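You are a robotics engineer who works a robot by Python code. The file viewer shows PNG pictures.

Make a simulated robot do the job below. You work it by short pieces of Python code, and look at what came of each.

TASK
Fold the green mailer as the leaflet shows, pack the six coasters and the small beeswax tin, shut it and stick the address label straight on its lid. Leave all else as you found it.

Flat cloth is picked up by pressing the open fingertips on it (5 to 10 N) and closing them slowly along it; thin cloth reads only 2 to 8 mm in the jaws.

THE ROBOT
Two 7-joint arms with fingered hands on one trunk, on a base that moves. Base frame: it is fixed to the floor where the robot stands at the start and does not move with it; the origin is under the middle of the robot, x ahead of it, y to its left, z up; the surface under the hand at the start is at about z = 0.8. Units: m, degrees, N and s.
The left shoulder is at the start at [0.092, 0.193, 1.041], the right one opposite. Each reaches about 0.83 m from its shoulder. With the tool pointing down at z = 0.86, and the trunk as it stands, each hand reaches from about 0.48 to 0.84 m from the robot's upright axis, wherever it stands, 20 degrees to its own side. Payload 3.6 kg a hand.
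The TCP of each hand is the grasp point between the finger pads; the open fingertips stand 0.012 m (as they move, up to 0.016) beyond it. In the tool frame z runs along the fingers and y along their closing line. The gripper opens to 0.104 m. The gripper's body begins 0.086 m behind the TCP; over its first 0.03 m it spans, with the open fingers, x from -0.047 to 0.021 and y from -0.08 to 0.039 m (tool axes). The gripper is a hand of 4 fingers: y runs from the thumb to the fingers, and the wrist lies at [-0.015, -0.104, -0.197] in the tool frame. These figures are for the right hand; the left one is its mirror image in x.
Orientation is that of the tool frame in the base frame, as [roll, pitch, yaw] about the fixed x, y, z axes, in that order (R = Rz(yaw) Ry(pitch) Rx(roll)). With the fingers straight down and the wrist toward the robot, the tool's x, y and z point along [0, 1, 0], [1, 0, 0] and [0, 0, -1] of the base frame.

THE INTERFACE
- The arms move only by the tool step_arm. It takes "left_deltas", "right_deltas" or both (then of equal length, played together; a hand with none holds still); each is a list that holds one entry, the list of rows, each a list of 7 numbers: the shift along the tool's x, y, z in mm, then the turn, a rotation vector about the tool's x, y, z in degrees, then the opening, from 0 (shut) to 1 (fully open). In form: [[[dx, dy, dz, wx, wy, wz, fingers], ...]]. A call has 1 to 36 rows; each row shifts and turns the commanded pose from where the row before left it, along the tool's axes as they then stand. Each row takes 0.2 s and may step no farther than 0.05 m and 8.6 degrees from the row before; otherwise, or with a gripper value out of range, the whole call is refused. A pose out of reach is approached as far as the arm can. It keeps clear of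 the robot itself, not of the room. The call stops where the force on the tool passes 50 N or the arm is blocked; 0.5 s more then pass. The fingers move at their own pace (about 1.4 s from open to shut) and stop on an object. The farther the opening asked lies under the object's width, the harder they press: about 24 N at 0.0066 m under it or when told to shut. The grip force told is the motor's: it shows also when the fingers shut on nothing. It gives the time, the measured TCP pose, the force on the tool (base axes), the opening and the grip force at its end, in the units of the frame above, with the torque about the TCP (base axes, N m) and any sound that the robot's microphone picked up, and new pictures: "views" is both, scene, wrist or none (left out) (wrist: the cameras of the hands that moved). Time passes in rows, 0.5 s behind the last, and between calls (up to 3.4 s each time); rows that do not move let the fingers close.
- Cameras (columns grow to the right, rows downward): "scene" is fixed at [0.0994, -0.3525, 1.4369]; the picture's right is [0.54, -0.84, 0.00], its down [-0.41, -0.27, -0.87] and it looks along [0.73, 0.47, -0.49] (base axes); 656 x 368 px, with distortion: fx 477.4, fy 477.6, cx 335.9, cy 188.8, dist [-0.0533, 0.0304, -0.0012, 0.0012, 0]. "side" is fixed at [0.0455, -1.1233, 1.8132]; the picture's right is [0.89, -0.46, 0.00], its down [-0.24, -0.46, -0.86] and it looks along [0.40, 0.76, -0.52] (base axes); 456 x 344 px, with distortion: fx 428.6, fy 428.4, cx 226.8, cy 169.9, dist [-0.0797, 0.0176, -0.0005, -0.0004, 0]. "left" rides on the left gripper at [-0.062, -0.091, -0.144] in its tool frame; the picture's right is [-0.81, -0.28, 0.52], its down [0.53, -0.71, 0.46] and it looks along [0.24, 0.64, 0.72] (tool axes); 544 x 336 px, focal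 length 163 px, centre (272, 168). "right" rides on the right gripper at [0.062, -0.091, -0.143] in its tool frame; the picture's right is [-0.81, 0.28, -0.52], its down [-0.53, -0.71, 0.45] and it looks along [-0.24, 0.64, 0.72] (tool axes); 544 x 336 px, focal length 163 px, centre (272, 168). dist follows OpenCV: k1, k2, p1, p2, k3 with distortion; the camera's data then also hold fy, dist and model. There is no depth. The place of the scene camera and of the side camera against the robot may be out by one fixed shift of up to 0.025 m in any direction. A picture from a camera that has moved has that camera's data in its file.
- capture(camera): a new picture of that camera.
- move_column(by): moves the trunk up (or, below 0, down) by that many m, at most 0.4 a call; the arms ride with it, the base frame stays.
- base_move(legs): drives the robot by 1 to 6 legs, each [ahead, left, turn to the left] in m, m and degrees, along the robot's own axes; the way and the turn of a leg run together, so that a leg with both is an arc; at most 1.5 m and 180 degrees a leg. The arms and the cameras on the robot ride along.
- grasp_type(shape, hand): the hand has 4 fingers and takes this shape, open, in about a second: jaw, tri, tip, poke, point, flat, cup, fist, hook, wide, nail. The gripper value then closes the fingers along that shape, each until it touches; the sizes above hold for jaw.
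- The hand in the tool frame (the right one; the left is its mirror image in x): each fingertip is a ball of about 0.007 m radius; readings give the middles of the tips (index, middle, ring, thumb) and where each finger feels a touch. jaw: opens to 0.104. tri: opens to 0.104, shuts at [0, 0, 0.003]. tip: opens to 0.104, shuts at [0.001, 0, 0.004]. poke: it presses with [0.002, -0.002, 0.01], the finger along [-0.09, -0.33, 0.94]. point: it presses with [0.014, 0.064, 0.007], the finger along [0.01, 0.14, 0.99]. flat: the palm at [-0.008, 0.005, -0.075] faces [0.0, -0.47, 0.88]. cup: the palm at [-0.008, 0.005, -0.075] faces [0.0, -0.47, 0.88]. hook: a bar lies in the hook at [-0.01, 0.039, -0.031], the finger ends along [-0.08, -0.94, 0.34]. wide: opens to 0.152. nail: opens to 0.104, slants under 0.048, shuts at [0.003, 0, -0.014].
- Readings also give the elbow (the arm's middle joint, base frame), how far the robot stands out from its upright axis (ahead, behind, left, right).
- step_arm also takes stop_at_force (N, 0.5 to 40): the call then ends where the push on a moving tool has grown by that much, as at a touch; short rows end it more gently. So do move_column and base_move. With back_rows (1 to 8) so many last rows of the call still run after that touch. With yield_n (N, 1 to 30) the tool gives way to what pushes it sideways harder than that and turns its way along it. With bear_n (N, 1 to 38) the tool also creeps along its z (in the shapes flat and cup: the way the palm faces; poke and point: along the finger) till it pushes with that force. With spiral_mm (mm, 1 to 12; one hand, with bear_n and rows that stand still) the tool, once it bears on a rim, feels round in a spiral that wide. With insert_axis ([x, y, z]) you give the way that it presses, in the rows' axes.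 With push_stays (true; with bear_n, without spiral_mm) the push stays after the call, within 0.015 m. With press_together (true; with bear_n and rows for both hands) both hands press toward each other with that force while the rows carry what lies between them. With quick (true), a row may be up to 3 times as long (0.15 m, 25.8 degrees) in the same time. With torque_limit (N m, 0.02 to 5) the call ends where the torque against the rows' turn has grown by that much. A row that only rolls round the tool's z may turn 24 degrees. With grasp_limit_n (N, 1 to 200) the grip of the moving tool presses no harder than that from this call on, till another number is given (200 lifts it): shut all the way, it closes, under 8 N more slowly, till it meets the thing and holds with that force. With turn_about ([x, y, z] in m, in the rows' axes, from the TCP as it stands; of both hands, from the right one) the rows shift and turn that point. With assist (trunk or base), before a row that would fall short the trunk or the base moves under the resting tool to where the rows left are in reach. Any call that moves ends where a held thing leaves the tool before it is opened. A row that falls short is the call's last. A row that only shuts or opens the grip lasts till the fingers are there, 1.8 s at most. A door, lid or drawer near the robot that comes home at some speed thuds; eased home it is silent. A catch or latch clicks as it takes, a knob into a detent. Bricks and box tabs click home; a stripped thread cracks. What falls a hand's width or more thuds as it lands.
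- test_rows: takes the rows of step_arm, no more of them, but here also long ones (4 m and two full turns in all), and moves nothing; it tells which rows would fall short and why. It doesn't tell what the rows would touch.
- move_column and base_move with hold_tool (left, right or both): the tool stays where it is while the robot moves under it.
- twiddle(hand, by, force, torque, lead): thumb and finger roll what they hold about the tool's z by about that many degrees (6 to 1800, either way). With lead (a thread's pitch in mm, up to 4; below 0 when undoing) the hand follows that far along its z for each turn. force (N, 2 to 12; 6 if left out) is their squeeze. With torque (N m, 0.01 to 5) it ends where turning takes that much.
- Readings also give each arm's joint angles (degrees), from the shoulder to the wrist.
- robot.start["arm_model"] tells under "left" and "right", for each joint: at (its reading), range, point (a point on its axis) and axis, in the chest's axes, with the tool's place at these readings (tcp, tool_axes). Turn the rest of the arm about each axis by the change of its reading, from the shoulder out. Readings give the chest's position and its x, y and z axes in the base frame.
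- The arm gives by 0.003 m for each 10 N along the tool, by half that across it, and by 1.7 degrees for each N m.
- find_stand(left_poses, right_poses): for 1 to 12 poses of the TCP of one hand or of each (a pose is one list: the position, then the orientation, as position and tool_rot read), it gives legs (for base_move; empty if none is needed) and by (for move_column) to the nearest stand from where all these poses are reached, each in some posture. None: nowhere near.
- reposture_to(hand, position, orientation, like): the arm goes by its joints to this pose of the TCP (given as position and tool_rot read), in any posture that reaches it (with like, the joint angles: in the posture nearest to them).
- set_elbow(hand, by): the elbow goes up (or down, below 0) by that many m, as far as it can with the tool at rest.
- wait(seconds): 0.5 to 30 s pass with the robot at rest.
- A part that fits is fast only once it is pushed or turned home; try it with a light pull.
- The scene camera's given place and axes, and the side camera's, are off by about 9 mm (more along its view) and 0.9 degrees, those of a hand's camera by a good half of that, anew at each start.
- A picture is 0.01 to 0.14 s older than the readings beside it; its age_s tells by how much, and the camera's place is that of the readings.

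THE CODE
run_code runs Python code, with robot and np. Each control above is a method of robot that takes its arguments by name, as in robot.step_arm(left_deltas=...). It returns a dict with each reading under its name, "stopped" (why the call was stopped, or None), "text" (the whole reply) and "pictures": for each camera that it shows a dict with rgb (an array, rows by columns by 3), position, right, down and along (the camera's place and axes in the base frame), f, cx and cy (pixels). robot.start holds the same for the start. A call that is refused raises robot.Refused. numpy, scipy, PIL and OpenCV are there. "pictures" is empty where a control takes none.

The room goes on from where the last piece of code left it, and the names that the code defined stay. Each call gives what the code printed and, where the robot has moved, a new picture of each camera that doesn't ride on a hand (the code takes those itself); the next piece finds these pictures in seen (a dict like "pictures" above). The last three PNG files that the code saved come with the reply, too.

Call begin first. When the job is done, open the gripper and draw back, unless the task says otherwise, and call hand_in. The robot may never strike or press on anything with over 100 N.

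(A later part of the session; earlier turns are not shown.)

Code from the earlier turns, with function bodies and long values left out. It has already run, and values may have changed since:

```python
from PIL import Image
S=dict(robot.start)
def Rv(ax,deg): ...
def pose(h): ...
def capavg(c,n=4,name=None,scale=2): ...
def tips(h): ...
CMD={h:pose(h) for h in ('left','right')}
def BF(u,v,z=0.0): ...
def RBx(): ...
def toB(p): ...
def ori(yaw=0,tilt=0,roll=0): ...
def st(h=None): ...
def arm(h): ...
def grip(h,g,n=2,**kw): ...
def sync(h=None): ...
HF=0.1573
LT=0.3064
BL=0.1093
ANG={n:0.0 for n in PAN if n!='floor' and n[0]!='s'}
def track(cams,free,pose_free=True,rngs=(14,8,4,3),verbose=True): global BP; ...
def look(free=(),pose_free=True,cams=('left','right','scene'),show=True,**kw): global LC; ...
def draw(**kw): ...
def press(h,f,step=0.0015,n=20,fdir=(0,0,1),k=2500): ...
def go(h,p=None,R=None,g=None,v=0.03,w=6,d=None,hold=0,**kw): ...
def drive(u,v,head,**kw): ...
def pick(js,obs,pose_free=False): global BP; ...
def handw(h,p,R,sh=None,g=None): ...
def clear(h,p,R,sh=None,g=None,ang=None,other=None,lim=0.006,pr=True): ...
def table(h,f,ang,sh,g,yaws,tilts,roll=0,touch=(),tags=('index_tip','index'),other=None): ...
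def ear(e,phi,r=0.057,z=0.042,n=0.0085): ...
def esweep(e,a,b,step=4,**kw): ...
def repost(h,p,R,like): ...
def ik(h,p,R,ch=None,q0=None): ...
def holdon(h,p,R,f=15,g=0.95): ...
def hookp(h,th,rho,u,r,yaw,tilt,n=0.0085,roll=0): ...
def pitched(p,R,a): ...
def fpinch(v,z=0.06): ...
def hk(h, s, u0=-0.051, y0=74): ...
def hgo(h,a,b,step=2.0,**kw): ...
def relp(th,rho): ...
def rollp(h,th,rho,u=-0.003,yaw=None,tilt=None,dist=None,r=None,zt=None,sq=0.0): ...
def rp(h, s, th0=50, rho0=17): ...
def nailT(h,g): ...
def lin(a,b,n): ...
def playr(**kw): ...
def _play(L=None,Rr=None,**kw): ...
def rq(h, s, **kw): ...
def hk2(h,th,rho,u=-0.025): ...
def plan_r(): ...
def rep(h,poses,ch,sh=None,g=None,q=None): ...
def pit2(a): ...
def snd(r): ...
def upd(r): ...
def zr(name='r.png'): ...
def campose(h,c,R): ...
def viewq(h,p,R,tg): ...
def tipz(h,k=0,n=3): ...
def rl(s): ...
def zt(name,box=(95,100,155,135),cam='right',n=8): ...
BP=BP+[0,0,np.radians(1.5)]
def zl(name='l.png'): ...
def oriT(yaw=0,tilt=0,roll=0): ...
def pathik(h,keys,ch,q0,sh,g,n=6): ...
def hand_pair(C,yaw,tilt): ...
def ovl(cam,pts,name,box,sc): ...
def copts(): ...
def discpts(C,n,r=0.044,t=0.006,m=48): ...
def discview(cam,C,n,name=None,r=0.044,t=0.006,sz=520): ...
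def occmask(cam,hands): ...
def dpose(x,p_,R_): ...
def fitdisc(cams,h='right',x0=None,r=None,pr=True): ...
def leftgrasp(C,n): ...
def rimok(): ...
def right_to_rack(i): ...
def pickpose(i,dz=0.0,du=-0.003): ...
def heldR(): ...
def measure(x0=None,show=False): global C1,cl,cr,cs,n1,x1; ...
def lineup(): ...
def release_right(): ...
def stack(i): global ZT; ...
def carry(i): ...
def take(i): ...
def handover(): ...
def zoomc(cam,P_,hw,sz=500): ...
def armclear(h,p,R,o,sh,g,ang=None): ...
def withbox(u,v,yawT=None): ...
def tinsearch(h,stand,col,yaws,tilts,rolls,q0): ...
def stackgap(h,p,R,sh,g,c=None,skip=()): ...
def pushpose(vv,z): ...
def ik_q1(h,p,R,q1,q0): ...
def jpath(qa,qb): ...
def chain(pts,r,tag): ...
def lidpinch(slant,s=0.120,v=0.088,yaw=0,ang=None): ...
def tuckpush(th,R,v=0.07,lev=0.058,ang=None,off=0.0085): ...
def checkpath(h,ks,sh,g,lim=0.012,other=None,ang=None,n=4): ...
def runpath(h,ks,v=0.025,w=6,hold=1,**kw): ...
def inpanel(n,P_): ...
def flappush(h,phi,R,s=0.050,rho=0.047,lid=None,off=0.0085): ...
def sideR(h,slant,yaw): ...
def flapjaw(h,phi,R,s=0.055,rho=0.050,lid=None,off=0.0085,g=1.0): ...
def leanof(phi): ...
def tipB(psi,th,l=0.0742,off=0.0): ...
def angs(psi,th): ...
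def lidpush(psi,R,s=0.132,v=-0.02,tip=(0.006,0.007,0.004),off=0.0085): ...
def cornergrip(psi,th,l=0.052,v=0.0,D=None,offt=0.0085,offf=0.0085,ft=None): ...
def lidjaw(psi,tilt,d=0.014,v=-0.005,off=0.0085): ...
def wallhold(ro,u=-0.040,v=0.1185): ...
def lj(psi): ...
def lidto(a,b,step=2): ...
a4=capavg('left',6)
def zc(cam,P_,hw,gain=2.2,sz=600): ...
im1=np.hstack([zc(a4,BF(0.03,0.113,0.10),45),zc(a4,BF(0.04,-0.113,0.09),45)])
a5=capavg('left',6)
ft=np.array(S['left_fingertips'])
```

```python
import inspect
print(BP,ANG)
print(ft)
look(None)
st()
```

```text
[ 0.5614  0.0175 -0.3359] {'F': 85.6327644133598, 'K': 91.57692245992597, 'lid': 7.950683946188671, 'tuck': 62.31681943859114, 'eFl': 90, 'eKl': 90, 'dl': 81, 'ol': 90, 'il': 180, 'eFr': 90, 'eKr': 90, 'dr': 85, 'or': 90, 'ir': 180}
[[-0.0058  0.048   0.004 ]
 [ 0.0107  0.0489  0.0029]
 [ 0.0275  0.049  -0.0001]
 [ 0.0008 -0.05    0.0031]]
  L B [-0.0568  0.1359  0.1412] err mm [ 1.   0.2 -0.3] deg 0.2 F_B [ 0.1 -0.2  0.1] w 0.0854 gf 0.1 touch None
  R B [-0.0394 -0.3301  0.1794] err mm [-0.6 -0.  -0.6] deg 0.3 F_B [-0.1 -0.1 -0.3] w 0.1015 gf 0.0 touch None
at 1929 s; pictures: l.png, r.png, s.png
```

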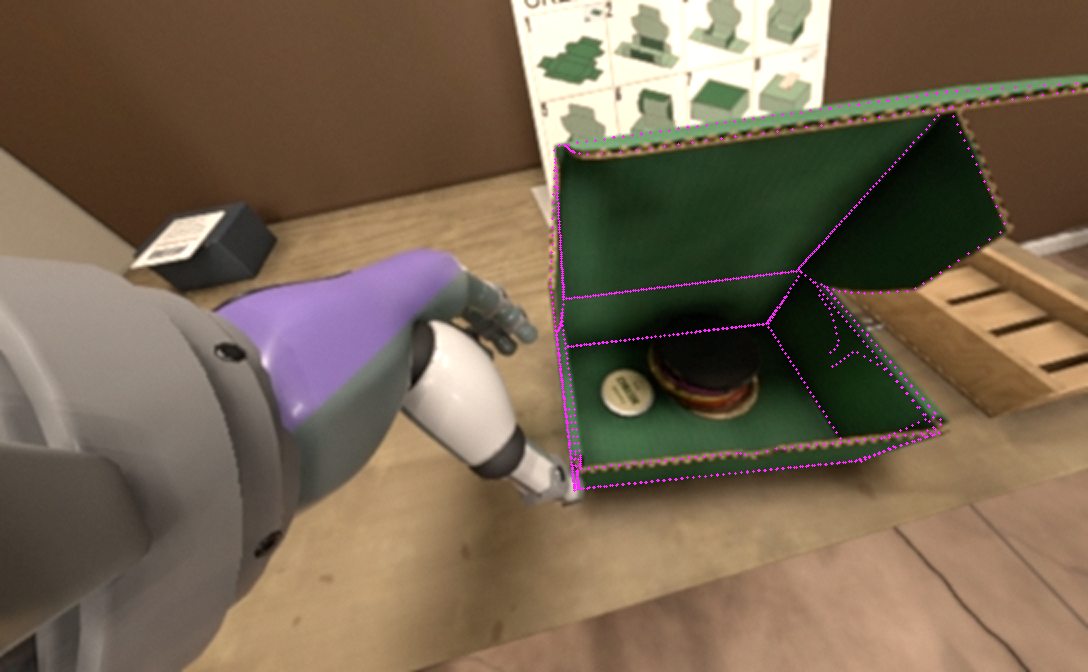

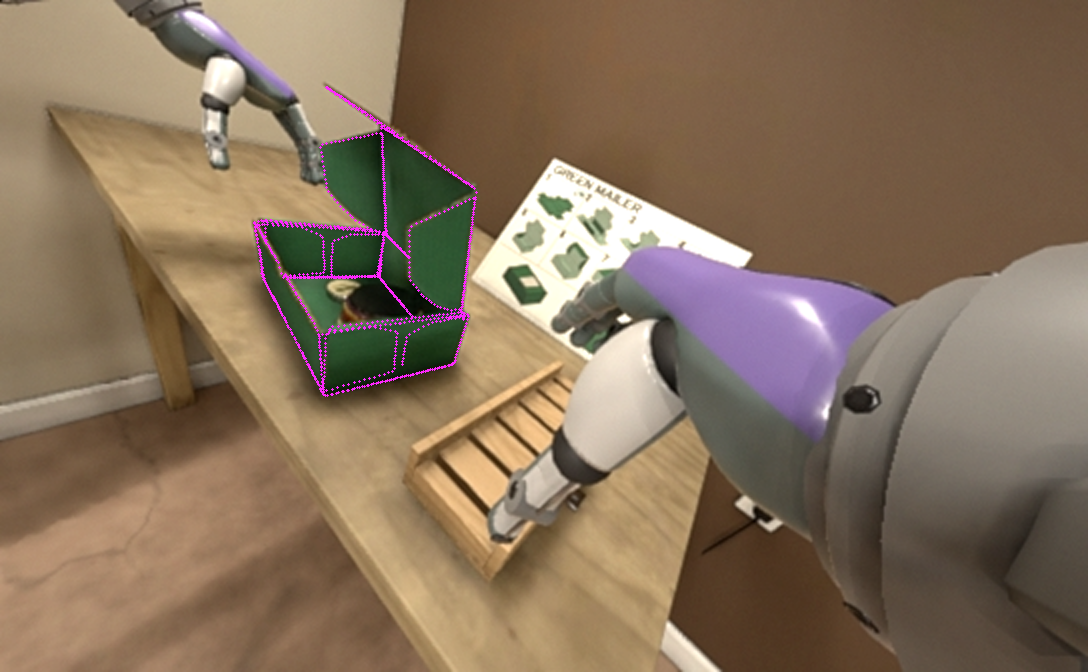

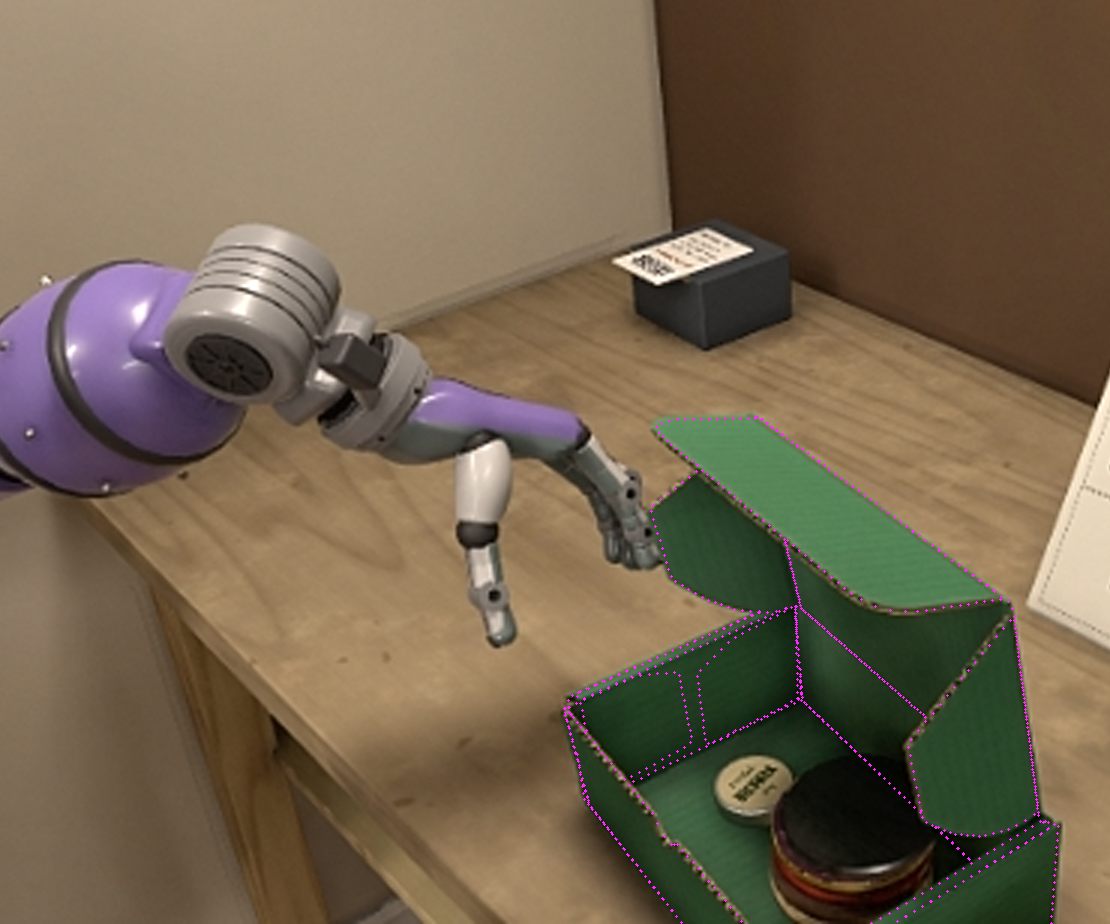

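```python
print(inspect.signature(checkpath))
for ro in (-20,-26,-32):
    p,R=wallhold(ro,-0.012,0.1185)
    print(ro,toB(p),'tips',[toB(t) for t in ft@R.T+p])
    for psi,dl in ((10,81),(10,88),(35,88.5),(62,88.5),(90,88.5)):
        an=angs(psi,62 if psi<40 else 100); an['dl']=dl
        print('  psi',psi,dl,end=''); clear('left',p,R,'jaw',0.8,ang=an,lim=0.004)
    q,e,o=ik('left',p,R); print(q.round(0),e)
```

```text
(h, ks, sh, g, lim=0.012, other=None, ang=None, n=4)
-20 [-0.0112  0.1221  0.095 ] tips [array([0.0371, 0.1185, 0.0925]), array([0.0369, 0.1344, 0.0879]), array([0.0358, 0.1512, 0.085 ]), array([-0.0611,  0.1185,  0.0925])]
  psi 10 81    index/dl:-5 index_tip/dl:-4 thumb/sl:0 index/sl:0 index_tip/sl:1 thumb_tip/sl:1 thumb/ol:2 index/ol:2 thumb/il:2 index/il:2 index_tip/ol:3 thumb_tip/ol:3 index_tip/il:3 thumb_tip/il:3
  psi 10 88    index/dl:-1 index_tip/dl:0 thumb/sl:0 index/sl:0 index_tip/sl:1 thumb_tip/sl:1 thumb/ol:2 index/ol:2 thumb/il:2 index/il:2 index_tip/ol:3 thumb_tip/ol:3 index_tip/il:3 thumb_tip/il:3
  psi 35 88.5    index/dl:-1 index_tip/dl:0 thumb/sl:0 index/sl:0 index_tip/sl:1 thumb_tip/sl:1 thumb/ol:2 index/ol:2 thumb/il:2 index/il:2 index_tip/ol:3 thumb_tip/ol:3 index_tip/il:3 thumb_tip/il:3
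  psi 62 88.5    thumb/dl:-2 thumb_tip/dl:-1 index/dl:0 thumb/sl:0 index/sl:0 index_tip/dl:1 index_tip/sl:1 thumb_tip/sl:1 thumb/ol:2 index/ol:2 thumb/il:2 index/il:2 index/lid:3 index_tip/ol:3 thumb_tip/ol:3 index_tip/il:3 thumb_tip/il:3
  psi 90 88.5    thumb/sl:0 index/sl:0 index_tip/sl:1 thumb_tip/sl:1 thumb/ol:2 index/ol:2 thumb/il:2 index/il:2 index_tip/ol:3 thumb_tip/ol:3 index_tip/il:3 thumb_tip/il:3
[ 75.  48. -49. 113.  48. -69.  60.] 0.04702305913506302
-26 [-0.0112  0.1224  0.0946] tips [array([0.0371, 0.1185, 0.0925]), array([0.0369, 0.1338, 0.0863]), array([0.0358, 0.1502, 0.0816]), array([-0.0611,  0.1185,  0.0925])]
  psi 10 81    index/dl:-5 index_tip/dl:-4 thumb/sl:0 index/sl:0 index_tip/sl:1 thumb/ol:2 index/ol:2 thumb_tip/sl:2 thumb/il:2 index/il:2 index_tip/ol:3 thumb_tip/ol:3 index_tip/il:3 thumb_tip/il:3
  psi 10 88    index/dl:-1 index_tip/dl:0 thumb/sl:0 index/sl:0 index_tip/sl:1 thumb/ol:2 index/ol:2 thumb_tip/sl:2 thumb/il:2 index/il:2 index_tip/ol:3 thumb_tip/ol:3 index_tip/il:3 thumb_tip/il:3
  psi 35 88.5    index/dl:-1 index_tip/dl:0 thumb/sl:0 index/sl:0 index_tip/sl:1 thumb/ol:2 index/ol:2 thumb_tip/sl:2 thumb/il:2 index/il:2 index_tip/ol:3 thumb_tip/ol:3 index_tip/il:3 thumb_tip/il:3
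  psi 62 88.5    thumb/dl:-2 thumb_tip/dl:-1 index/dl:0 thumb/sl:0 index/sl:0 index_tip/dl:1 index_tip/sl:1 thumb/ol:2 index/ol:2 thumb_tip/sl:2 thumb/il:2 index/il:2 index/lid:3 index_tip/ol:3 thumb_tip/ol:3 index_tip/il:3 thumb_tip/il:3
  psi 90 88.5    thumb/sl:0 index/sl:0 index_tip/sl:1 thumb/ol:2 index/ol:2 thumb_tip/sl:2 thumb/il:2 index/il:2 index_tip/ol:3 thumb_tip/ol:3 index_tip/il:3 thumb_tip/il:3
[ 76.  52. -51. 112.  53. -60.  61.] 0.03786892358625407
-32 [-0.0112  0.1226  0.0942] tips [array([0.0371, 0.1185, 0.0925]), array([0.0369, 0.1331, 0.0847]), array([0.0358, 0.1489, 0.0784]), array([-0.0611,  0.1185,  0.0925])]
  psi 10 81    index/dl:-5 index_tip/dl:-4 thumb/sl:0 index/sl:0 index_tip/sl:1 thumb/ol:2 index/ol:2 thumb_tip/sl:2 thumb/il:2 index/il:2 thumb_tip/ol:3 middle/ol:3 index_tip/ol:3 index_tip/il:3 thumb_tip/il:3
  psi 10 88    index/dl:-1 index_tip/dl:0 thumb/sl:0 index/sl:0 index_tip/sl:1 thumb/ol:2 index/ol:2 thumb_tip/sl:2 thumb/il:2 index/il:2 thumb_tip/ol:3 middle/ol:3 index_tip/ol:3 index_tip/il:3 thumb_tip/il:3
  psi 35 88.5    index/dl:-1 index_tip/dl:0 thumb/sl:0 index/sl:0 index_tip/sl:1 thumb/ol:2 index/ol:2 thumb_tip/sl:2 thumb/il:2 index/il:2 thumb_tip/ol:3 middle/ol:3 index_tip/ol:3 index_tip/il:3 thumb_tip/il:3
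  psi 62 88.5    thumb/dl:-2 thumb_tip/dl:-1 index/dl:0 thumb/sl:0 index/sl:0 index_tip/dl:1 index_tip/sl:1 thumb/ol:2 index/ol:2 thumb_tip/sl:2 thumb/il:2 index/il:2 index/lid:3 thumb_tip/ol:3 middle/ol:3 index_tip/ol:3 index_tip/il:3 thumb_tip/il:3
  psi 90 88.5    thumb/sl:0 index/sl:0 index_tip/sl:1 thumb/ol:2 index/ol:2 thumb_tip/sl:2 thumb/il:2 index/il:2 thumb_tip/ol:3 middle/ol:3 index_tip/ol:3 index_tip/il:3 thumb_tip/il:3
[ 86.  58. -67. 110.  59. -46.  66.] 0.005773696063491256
at 1929 s; pictures: none, as the robot has not moved
```

```python
sync(); grip('left',1.0,3); ft=np.array(S['left_fingertips']); print(ft)
p,R=wallhold(-24,-0.006,0.119); print([toB(t) for t in ft@R.T+p])
for psi,dl in ((10,81),(35,88.5),(62,88.5)):
    an=angs(psi,62 if psi<40 else 100); an['dl']=dl
    clear('left',p,R,'jaw',1.0,ang=an,lim=0.002)
ks=[CMD['left'],(p+RBx()@[0,0.02,0.025],R),(p+RBx()@[0,0.005,0.005],R)]
ok=checkpath('left',ks,'jaw',1.0,lim=0.004)
if ok:
    runpath('left',ks,v=0.012,w=4,hold=3); st('left'); look(None)
```

```text
[[-0.0053  0.056   0.0042]
 [ 0.0113  0.0601  0.0042]
 [ 0.028   0.0586 -0.0003]
 [ 0.0003 -0.0594  0.0008]]
[array([0.0518, 0.119 , 0.0925]), array([0.0551, 0.1344, 0.0858]), array([0.0526, 0.1513, 0.0831]), array([-0.0638,  0.119 ,  0.0925])]
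    index/dl:-3 index_tip/dl:-2 thumb/sl:-2 thumb/ol:-1 thumb_tip/sl:-1 thumb/il:0 thumb_tip/ol:1 index/sl:1 thumb_tip/il:1 index_tip/sl:2
    thumb/sl:-2 thumb/ol:-1 thumb_tip/sl:-1 index/dl:0 thumb/il:0 index_tip/dl:1 thumb_tip/ol:1 index/sl:1 thumb_tip/il:1 index_tip/sl:2
    thumb/dl:-2 thumb/sl:-2 thumb/ol:-1 thumb_tip/sl:-1 thumb_tip/dl:0 index/dl:0 thumb/il:0 index_tip/dl:1 thumb_tip/ol:1 index/sl:1 thumb_tip/il:1 index/lid:2 index_tip/sl:2
    [-0.004  0.127  0.099] [103.  58. -86. 111.  55. -47.  73.] 0 dl 0.002 index/dl:2 index_tip/dl:3 thumb/sl:3
    every row is in reach
  L B [-0.0042  0.1267  0.0986] err mm [ 0.3 -0.6 -0.2] deg 0.2 F_B [ 0.2 -0.1 -0.1] w 0.0963 gf 0.0 touch None
at 1938 s; pictures: scene, side, l.png, r.png, s.png
```

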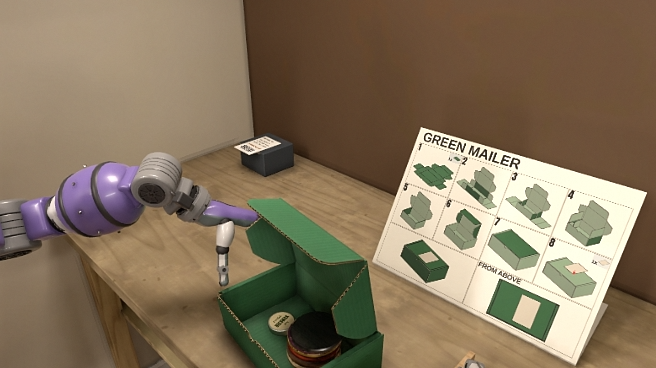

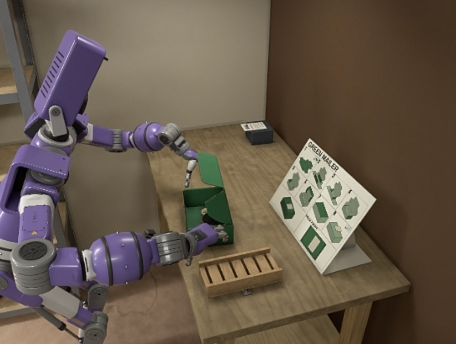

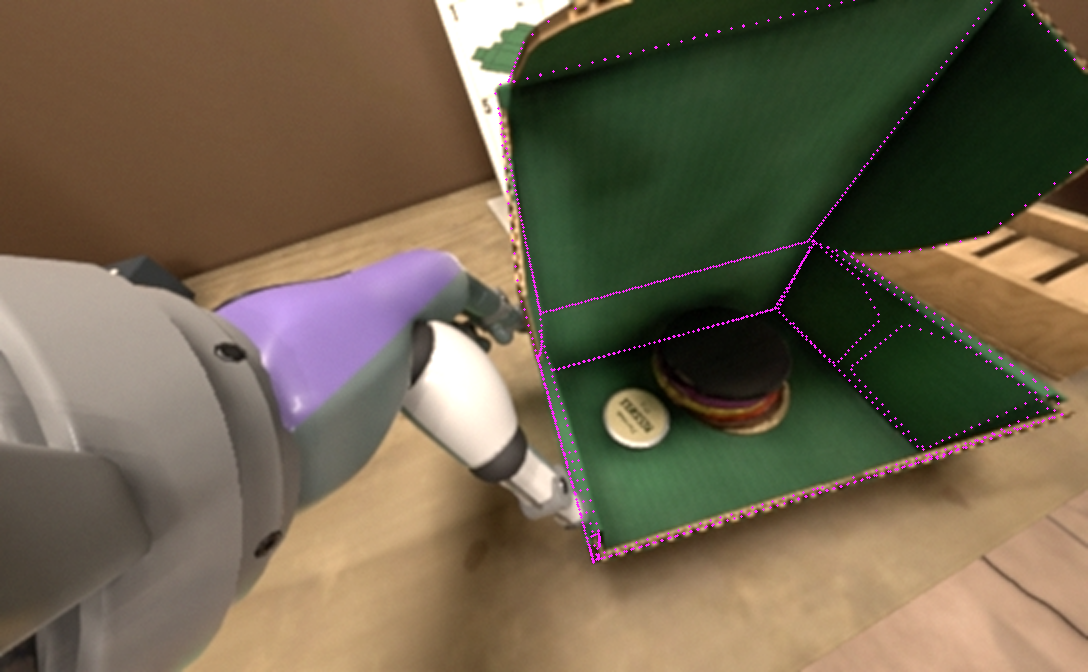

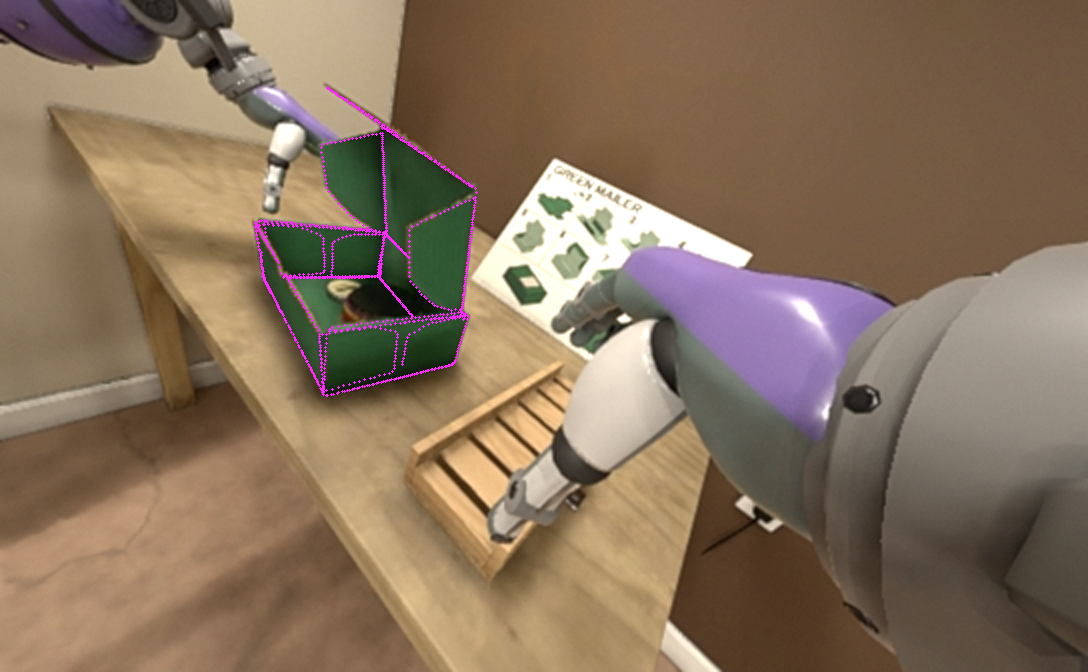

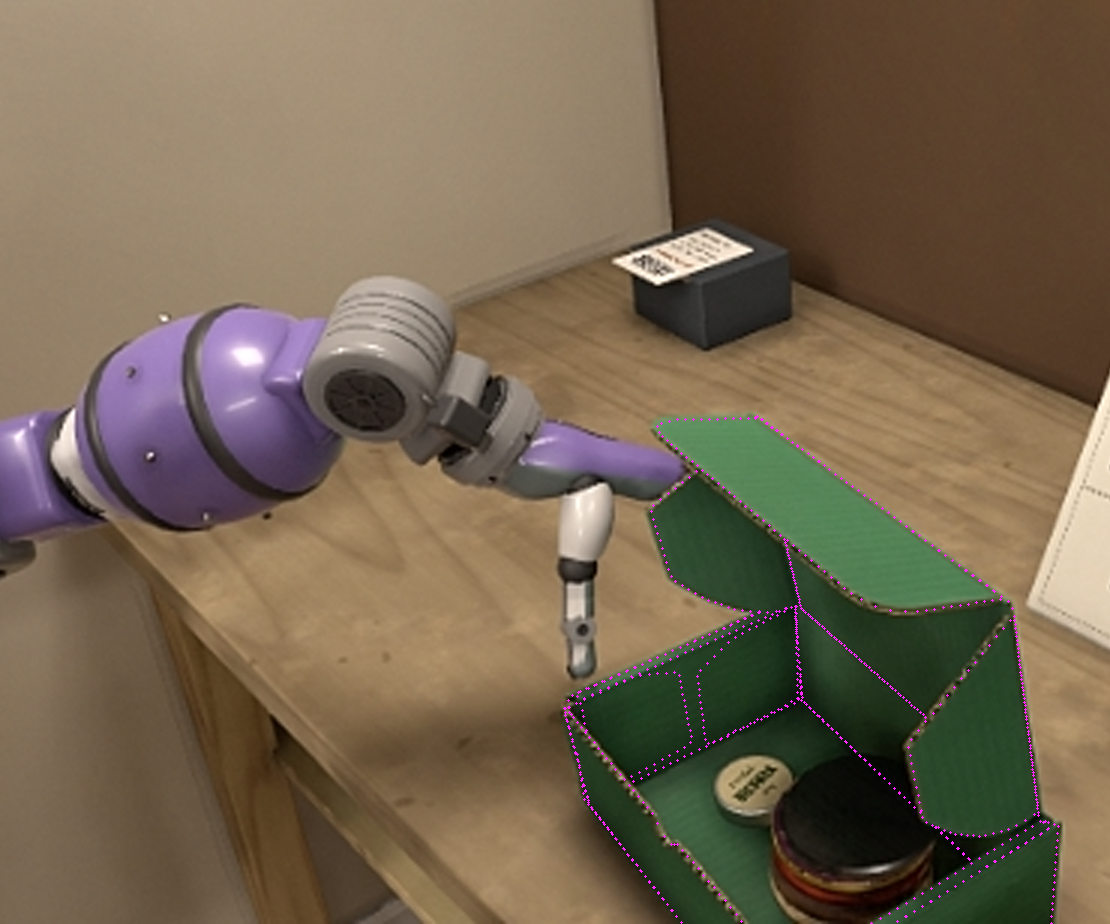

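```python
print([k for k in S if k.startswith('left')])
R2=Rv(RBx()[:,1],1.5)@R   # index lower
print([toB(t) for t in ft@R2.T+p])
go('left',p+RBx()@[0,0.0005,0.003],R2,v=0.002,w=1,hold=2); st('left')
press('left',16)
def cop(h):
    F=np.array(S[h+'_mean force'])@RBx(); k=[k for k in S if k.startswith(h) and 'torque' in k]; M=np.array(S[k[0]])@RBx(); return F.round(1),M.round(2),'u off %.3f'%(-M[1]/F[2])
print(cop('left'),[toB(t) for t in tips('left')])
```

```text
['left_position', 'left_tool_rot', 'left_wrist_force', 'left_ft_torque', 'left_gripper_width', 'left_finger_force', 'left_shape', 'left_fingertips', 'left_joint angles', 'left_elbow', "left joints allow a turn about the tool's z of", 'left_mean force']
[array([0.0517, 0.119 , 0.091 ]), array([0.0549, 0.1344, 0.0842]), array([0.0523, 0.1513, 0.0816]), array([-0.0638,  0.119 ,  0.0941])]
  L B [-0.0046  0.1223  0.0968] err mm [-0.1 -0.6  0. ] deg 0.3 F_B [-0.2  0.6  0.1] w 0.0963 gf 0.1 touch None
  L B [-0.0034  0.1259  0.0906] err mm [1.1 3.  9.2] deg 0.7 F_B [ 0.7  3.4 15.2] w 0.0914 gf 0.0 touch [[-0.0072, 0.0567, 0.0106], None, None, [-0.0011, -0.0619, 0.0082]]
(array([ 0.7,  3.4, 15.2]), array([-0.09,  0.03, -0.08]), 'u off -0.002') [array([0.049 , 0.1212, 0.0877]), array([0.0561, 0.1379, 0.0817]), array([0.0536, 0.1548, 0.079 ]), array([-0.0604,  0.1207,  0.0904])]
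at 1951 s; pictures: scene, side
```

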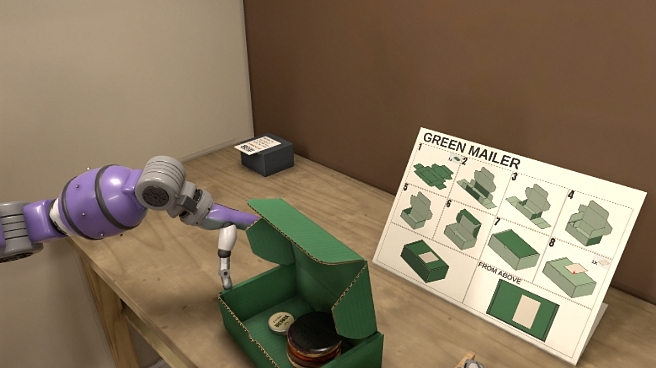

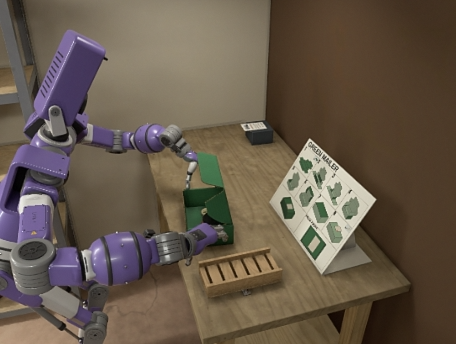

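```python
look(['lid','tuck'],True,show=False)
p1,R1=lj(ANG['lid']+ANG['K']-90-4)
up=RBx()@[0.012,0,0.05]
ks=[CMD['right'],(BF(-0.04,-0.27,0.33),ori(25,10,10)),(p1+RBx()@[0.012,-0.06,0.075],ori(8,-5,0)),(p1+up,R1),(p1+RBx()@[0.006,0,0.0],R1)]
ok=checkpath('right',ks,'jaw',1.0,lim=0.01,other=handw('left',*pose('left')))
draw()
```

```text
BP [0.5653 0.0174] yaw -18.81 sd [0.2 0.2 0.1] {'lid': '9.9~0.1', 'tuck': '61.4~0.8'} n [207, 371, 281] med 0.94
    [ 0.015 -0.002  0.244] [123.  18. -77.  86.  67. -95.  67.] 0 tuck 0.007 thumb/tuck:7 thumb_tip/tuck:10
    [ 0.013 -0.002  0.232] [122.  18. -77.  87.  66. -94.  68.] 0 tuck 0.003 thumb/tuck:3
    every row is in reach
at 1955 s; pictures: scene, side, l.png, r.png, s.png
```

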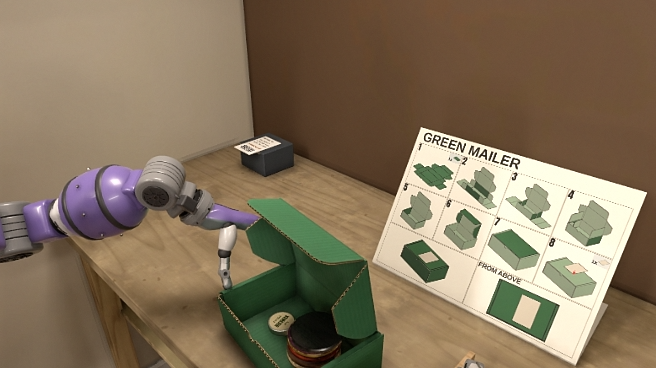

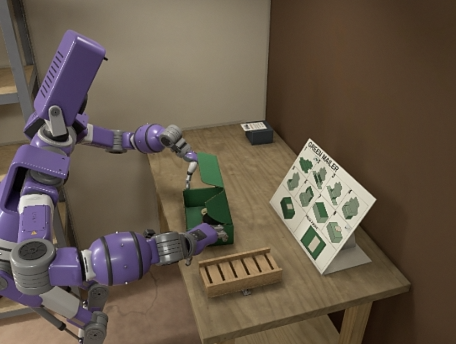

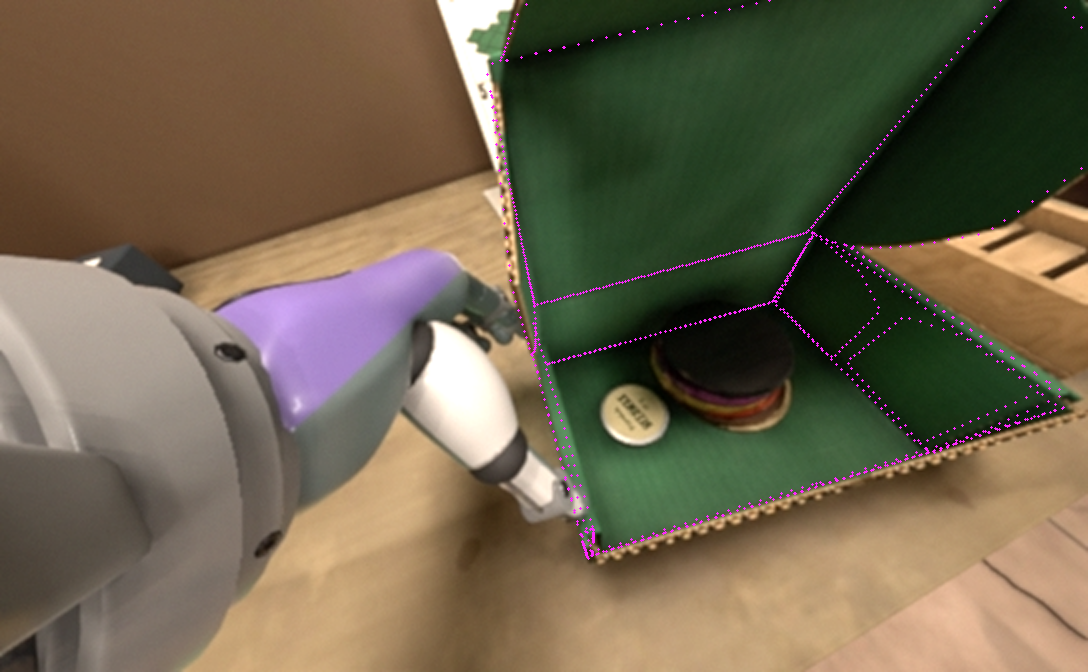

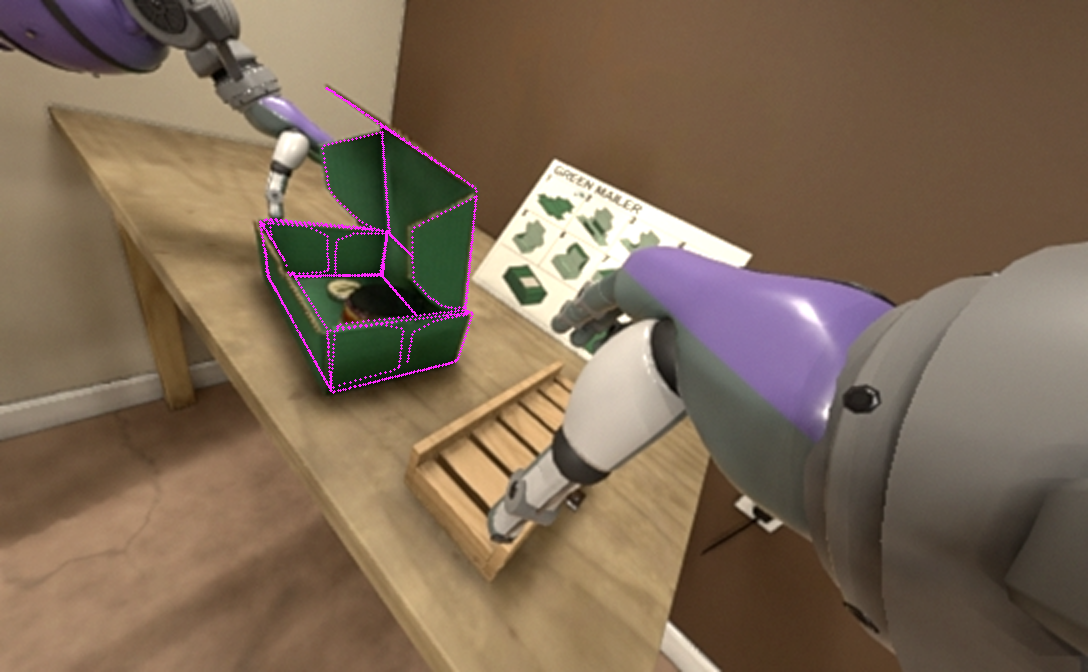

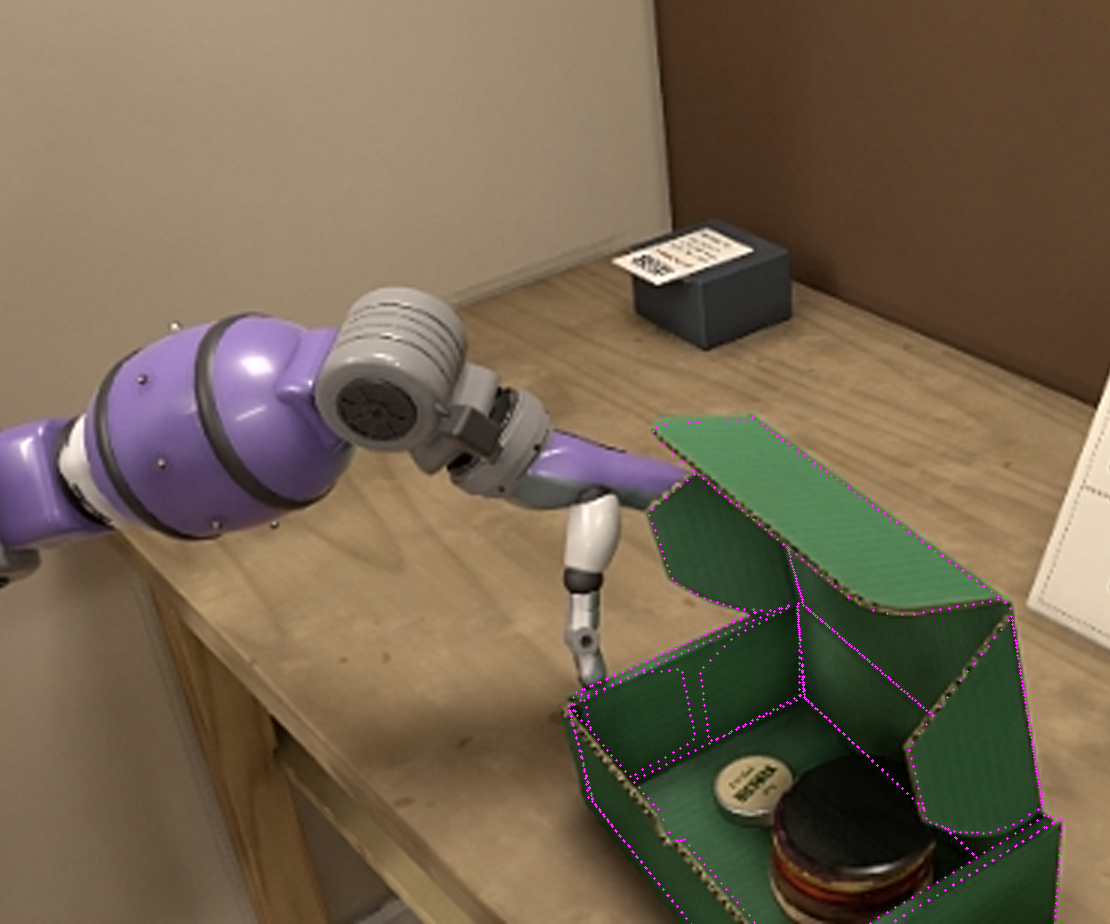

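```python
BP=np.array([0.5614,0.0175,-0.3359]); ANG.update(lid=7.95,tuck=62.3)
p1,R1=lj(9.5)
ks=[CMD['right'],(BF(-0.04,-0.27,0.33),ori(25,10,10)),(p1+RBx()@[0.010,-0.06,0.075],ori(8,-5,0)),(p1+RBx()@[0.008,0,0.05],R1),(p1+RBx()@[0.006,0,0.0],R1)]
ok=checkpath('right',ks,'jaw',1.0,lim=0.008,other=handw('left',*pose('left')))
if ok:
    runpath('right',ks[:4],v=0.025,w=5); runpath('right',ks[3:],v=0.008,w=5,hold=3); st()
    for a,b in ((10,14),(14,20),(20,28)):
        if lidto(a,b)>6: break
    ANG.update(angs(b,62.3)); look(None)
```

```text
[ 0.009 -0.002  0.243] [123.  18. -77.  89.  67. -96.  70.] 0 lid 0.008 index/lid:8
    [ 0.009 -0.002  0.231] [122.  19. -77.  90.  66. -95.  70.] 0 lid 0.005 middle/lid:5 index/lid:5 index_tip/lid:6 ring/lid:6 middle_tip/lid:6 ring_tip/lid:7
    every row is in reach
  L B [-0.0038  0.1256  0.0909] err mm [0.7 2.6 9.5] deg 0.6 F_B [ 1.3  4.3 15.5] w 0.0918 gf 0.1 touch [[-0.0081, 0.0552, 0.0103], None, None, [-0.0019, -0.0619, 0.0081]]
  R B [ 0.0091 -0.002   0.2311] err mm [ 0.3 -0.   0.4] deg 0.2 F_B [-0.2 -0.3 -0.1] w 0.1015 gf 0.2 touch None
psi 14 F [ 0.4 -0.1  0.2] L [-0.5  4.7 15.4] [None, [-0.0114, 0.0528, 0.0064], None, None]
psi 20 F [ 2.7 -0.3  2.2] L [ 0.9  4.3 15.2] [[0.0065, 0.0541, 0.0046], [-0.0111, 0.0547, 0.0062], None, None]
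psi 28 F [ 3.9 -2.3  4.7] L [ 0.1  2.1 11.6] [[0.0062, 0.0465, 0.0064], None, None, [-0.0003, -0.0449, -0.0193]]
at 1972 s; pictures: scene, side, l.png, r.png, s.png
```

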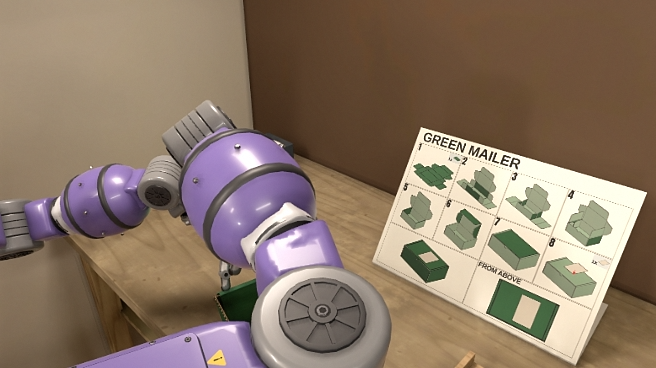

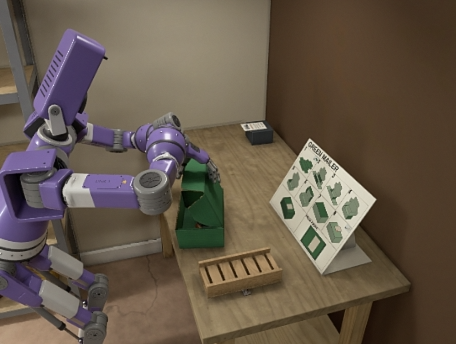

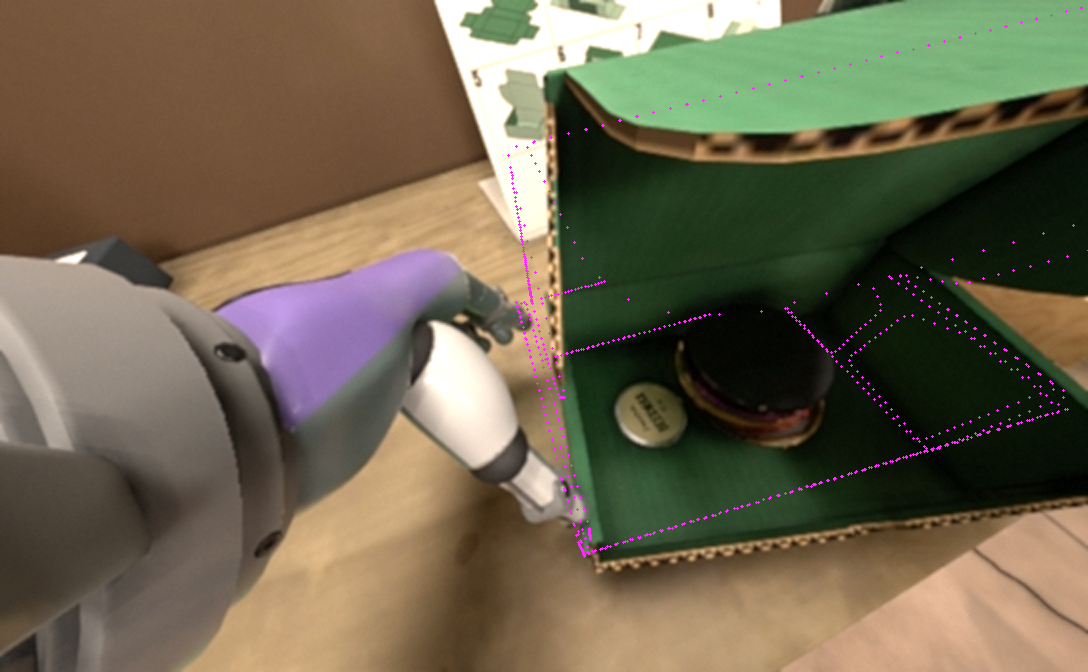

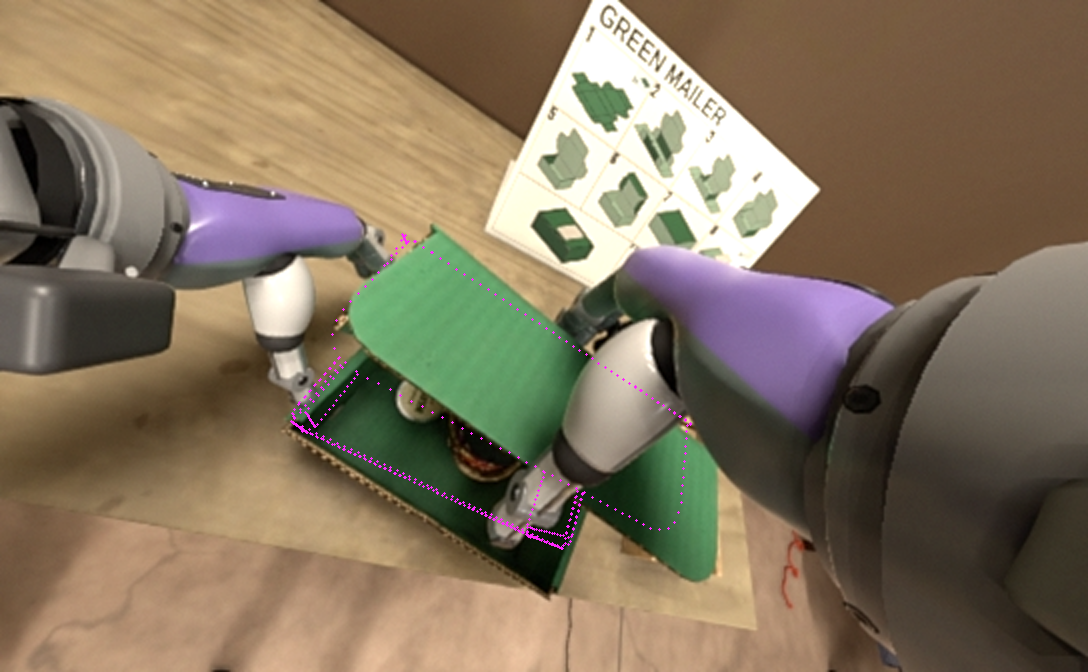

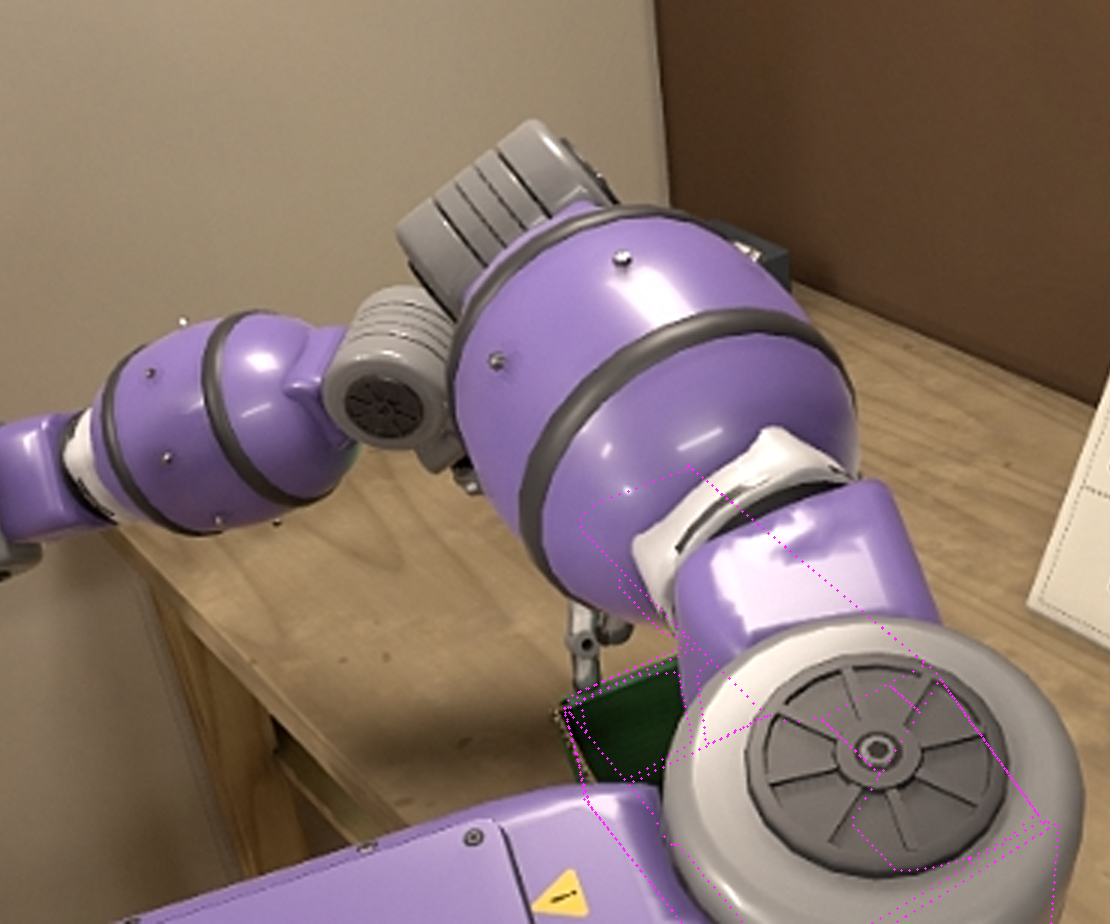

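```python
pick(['lid','tuck'],[('left',(597,567),'F',-HF,0.117),('right',(284,430),'F',-HF,0.117),('right',(550,597),'F',-HF,-0.117),('left',(548,74),'lid',LT,BL),('right',(434,228),'lid',LT,BL),('right',(700,578),'tuck',0.375,-0.099)],True)
print(BP,np.degrees(BP[2]))
look(['lid','tuck','dr'],True,rngs=(6,4,3)); st()
```

```text
{'lid': 18.0, 'tuck': 64.8} res [-1.   1.   0.6 -0.2 -1.1  4.   0.3  5.6  4.7 -0.2  0.3 -3.8]
[ 0.5352  0.0144 -0.48  ] -27.49953062920357
BP [0.5382 0.0134] yaw -27.35 sd [0.2 0.3 0.1] {'lid': '19.8~0.2', 'tuck': '57.9~0.9', 'dr': '93.5~31.6'} n [165, 201, 25] med 0.58
  L B [-0.003   0.1368  0.0866] err mm [-0.   1.4  5.2] deg 1.1 F_B [-0.2  2.1 11.6] w 0.0963 gf 0.1 touch [None, None, None, [-0.0012, -0.0653, 0.0077]]
  R B [-0.0152  0.0073  0.2114] err mm [2.4 0.2 1.2] deg 0.6 F_B [ 4.2 -1.7  4.7] w 0.0953 gf 0.1 touch [[0.0062, 0.0465, 0.0064], None, None, [-0.0003, -0.0449, -0.0193]]
at 1974 s; pictures: l.png, r.png, s.png
```

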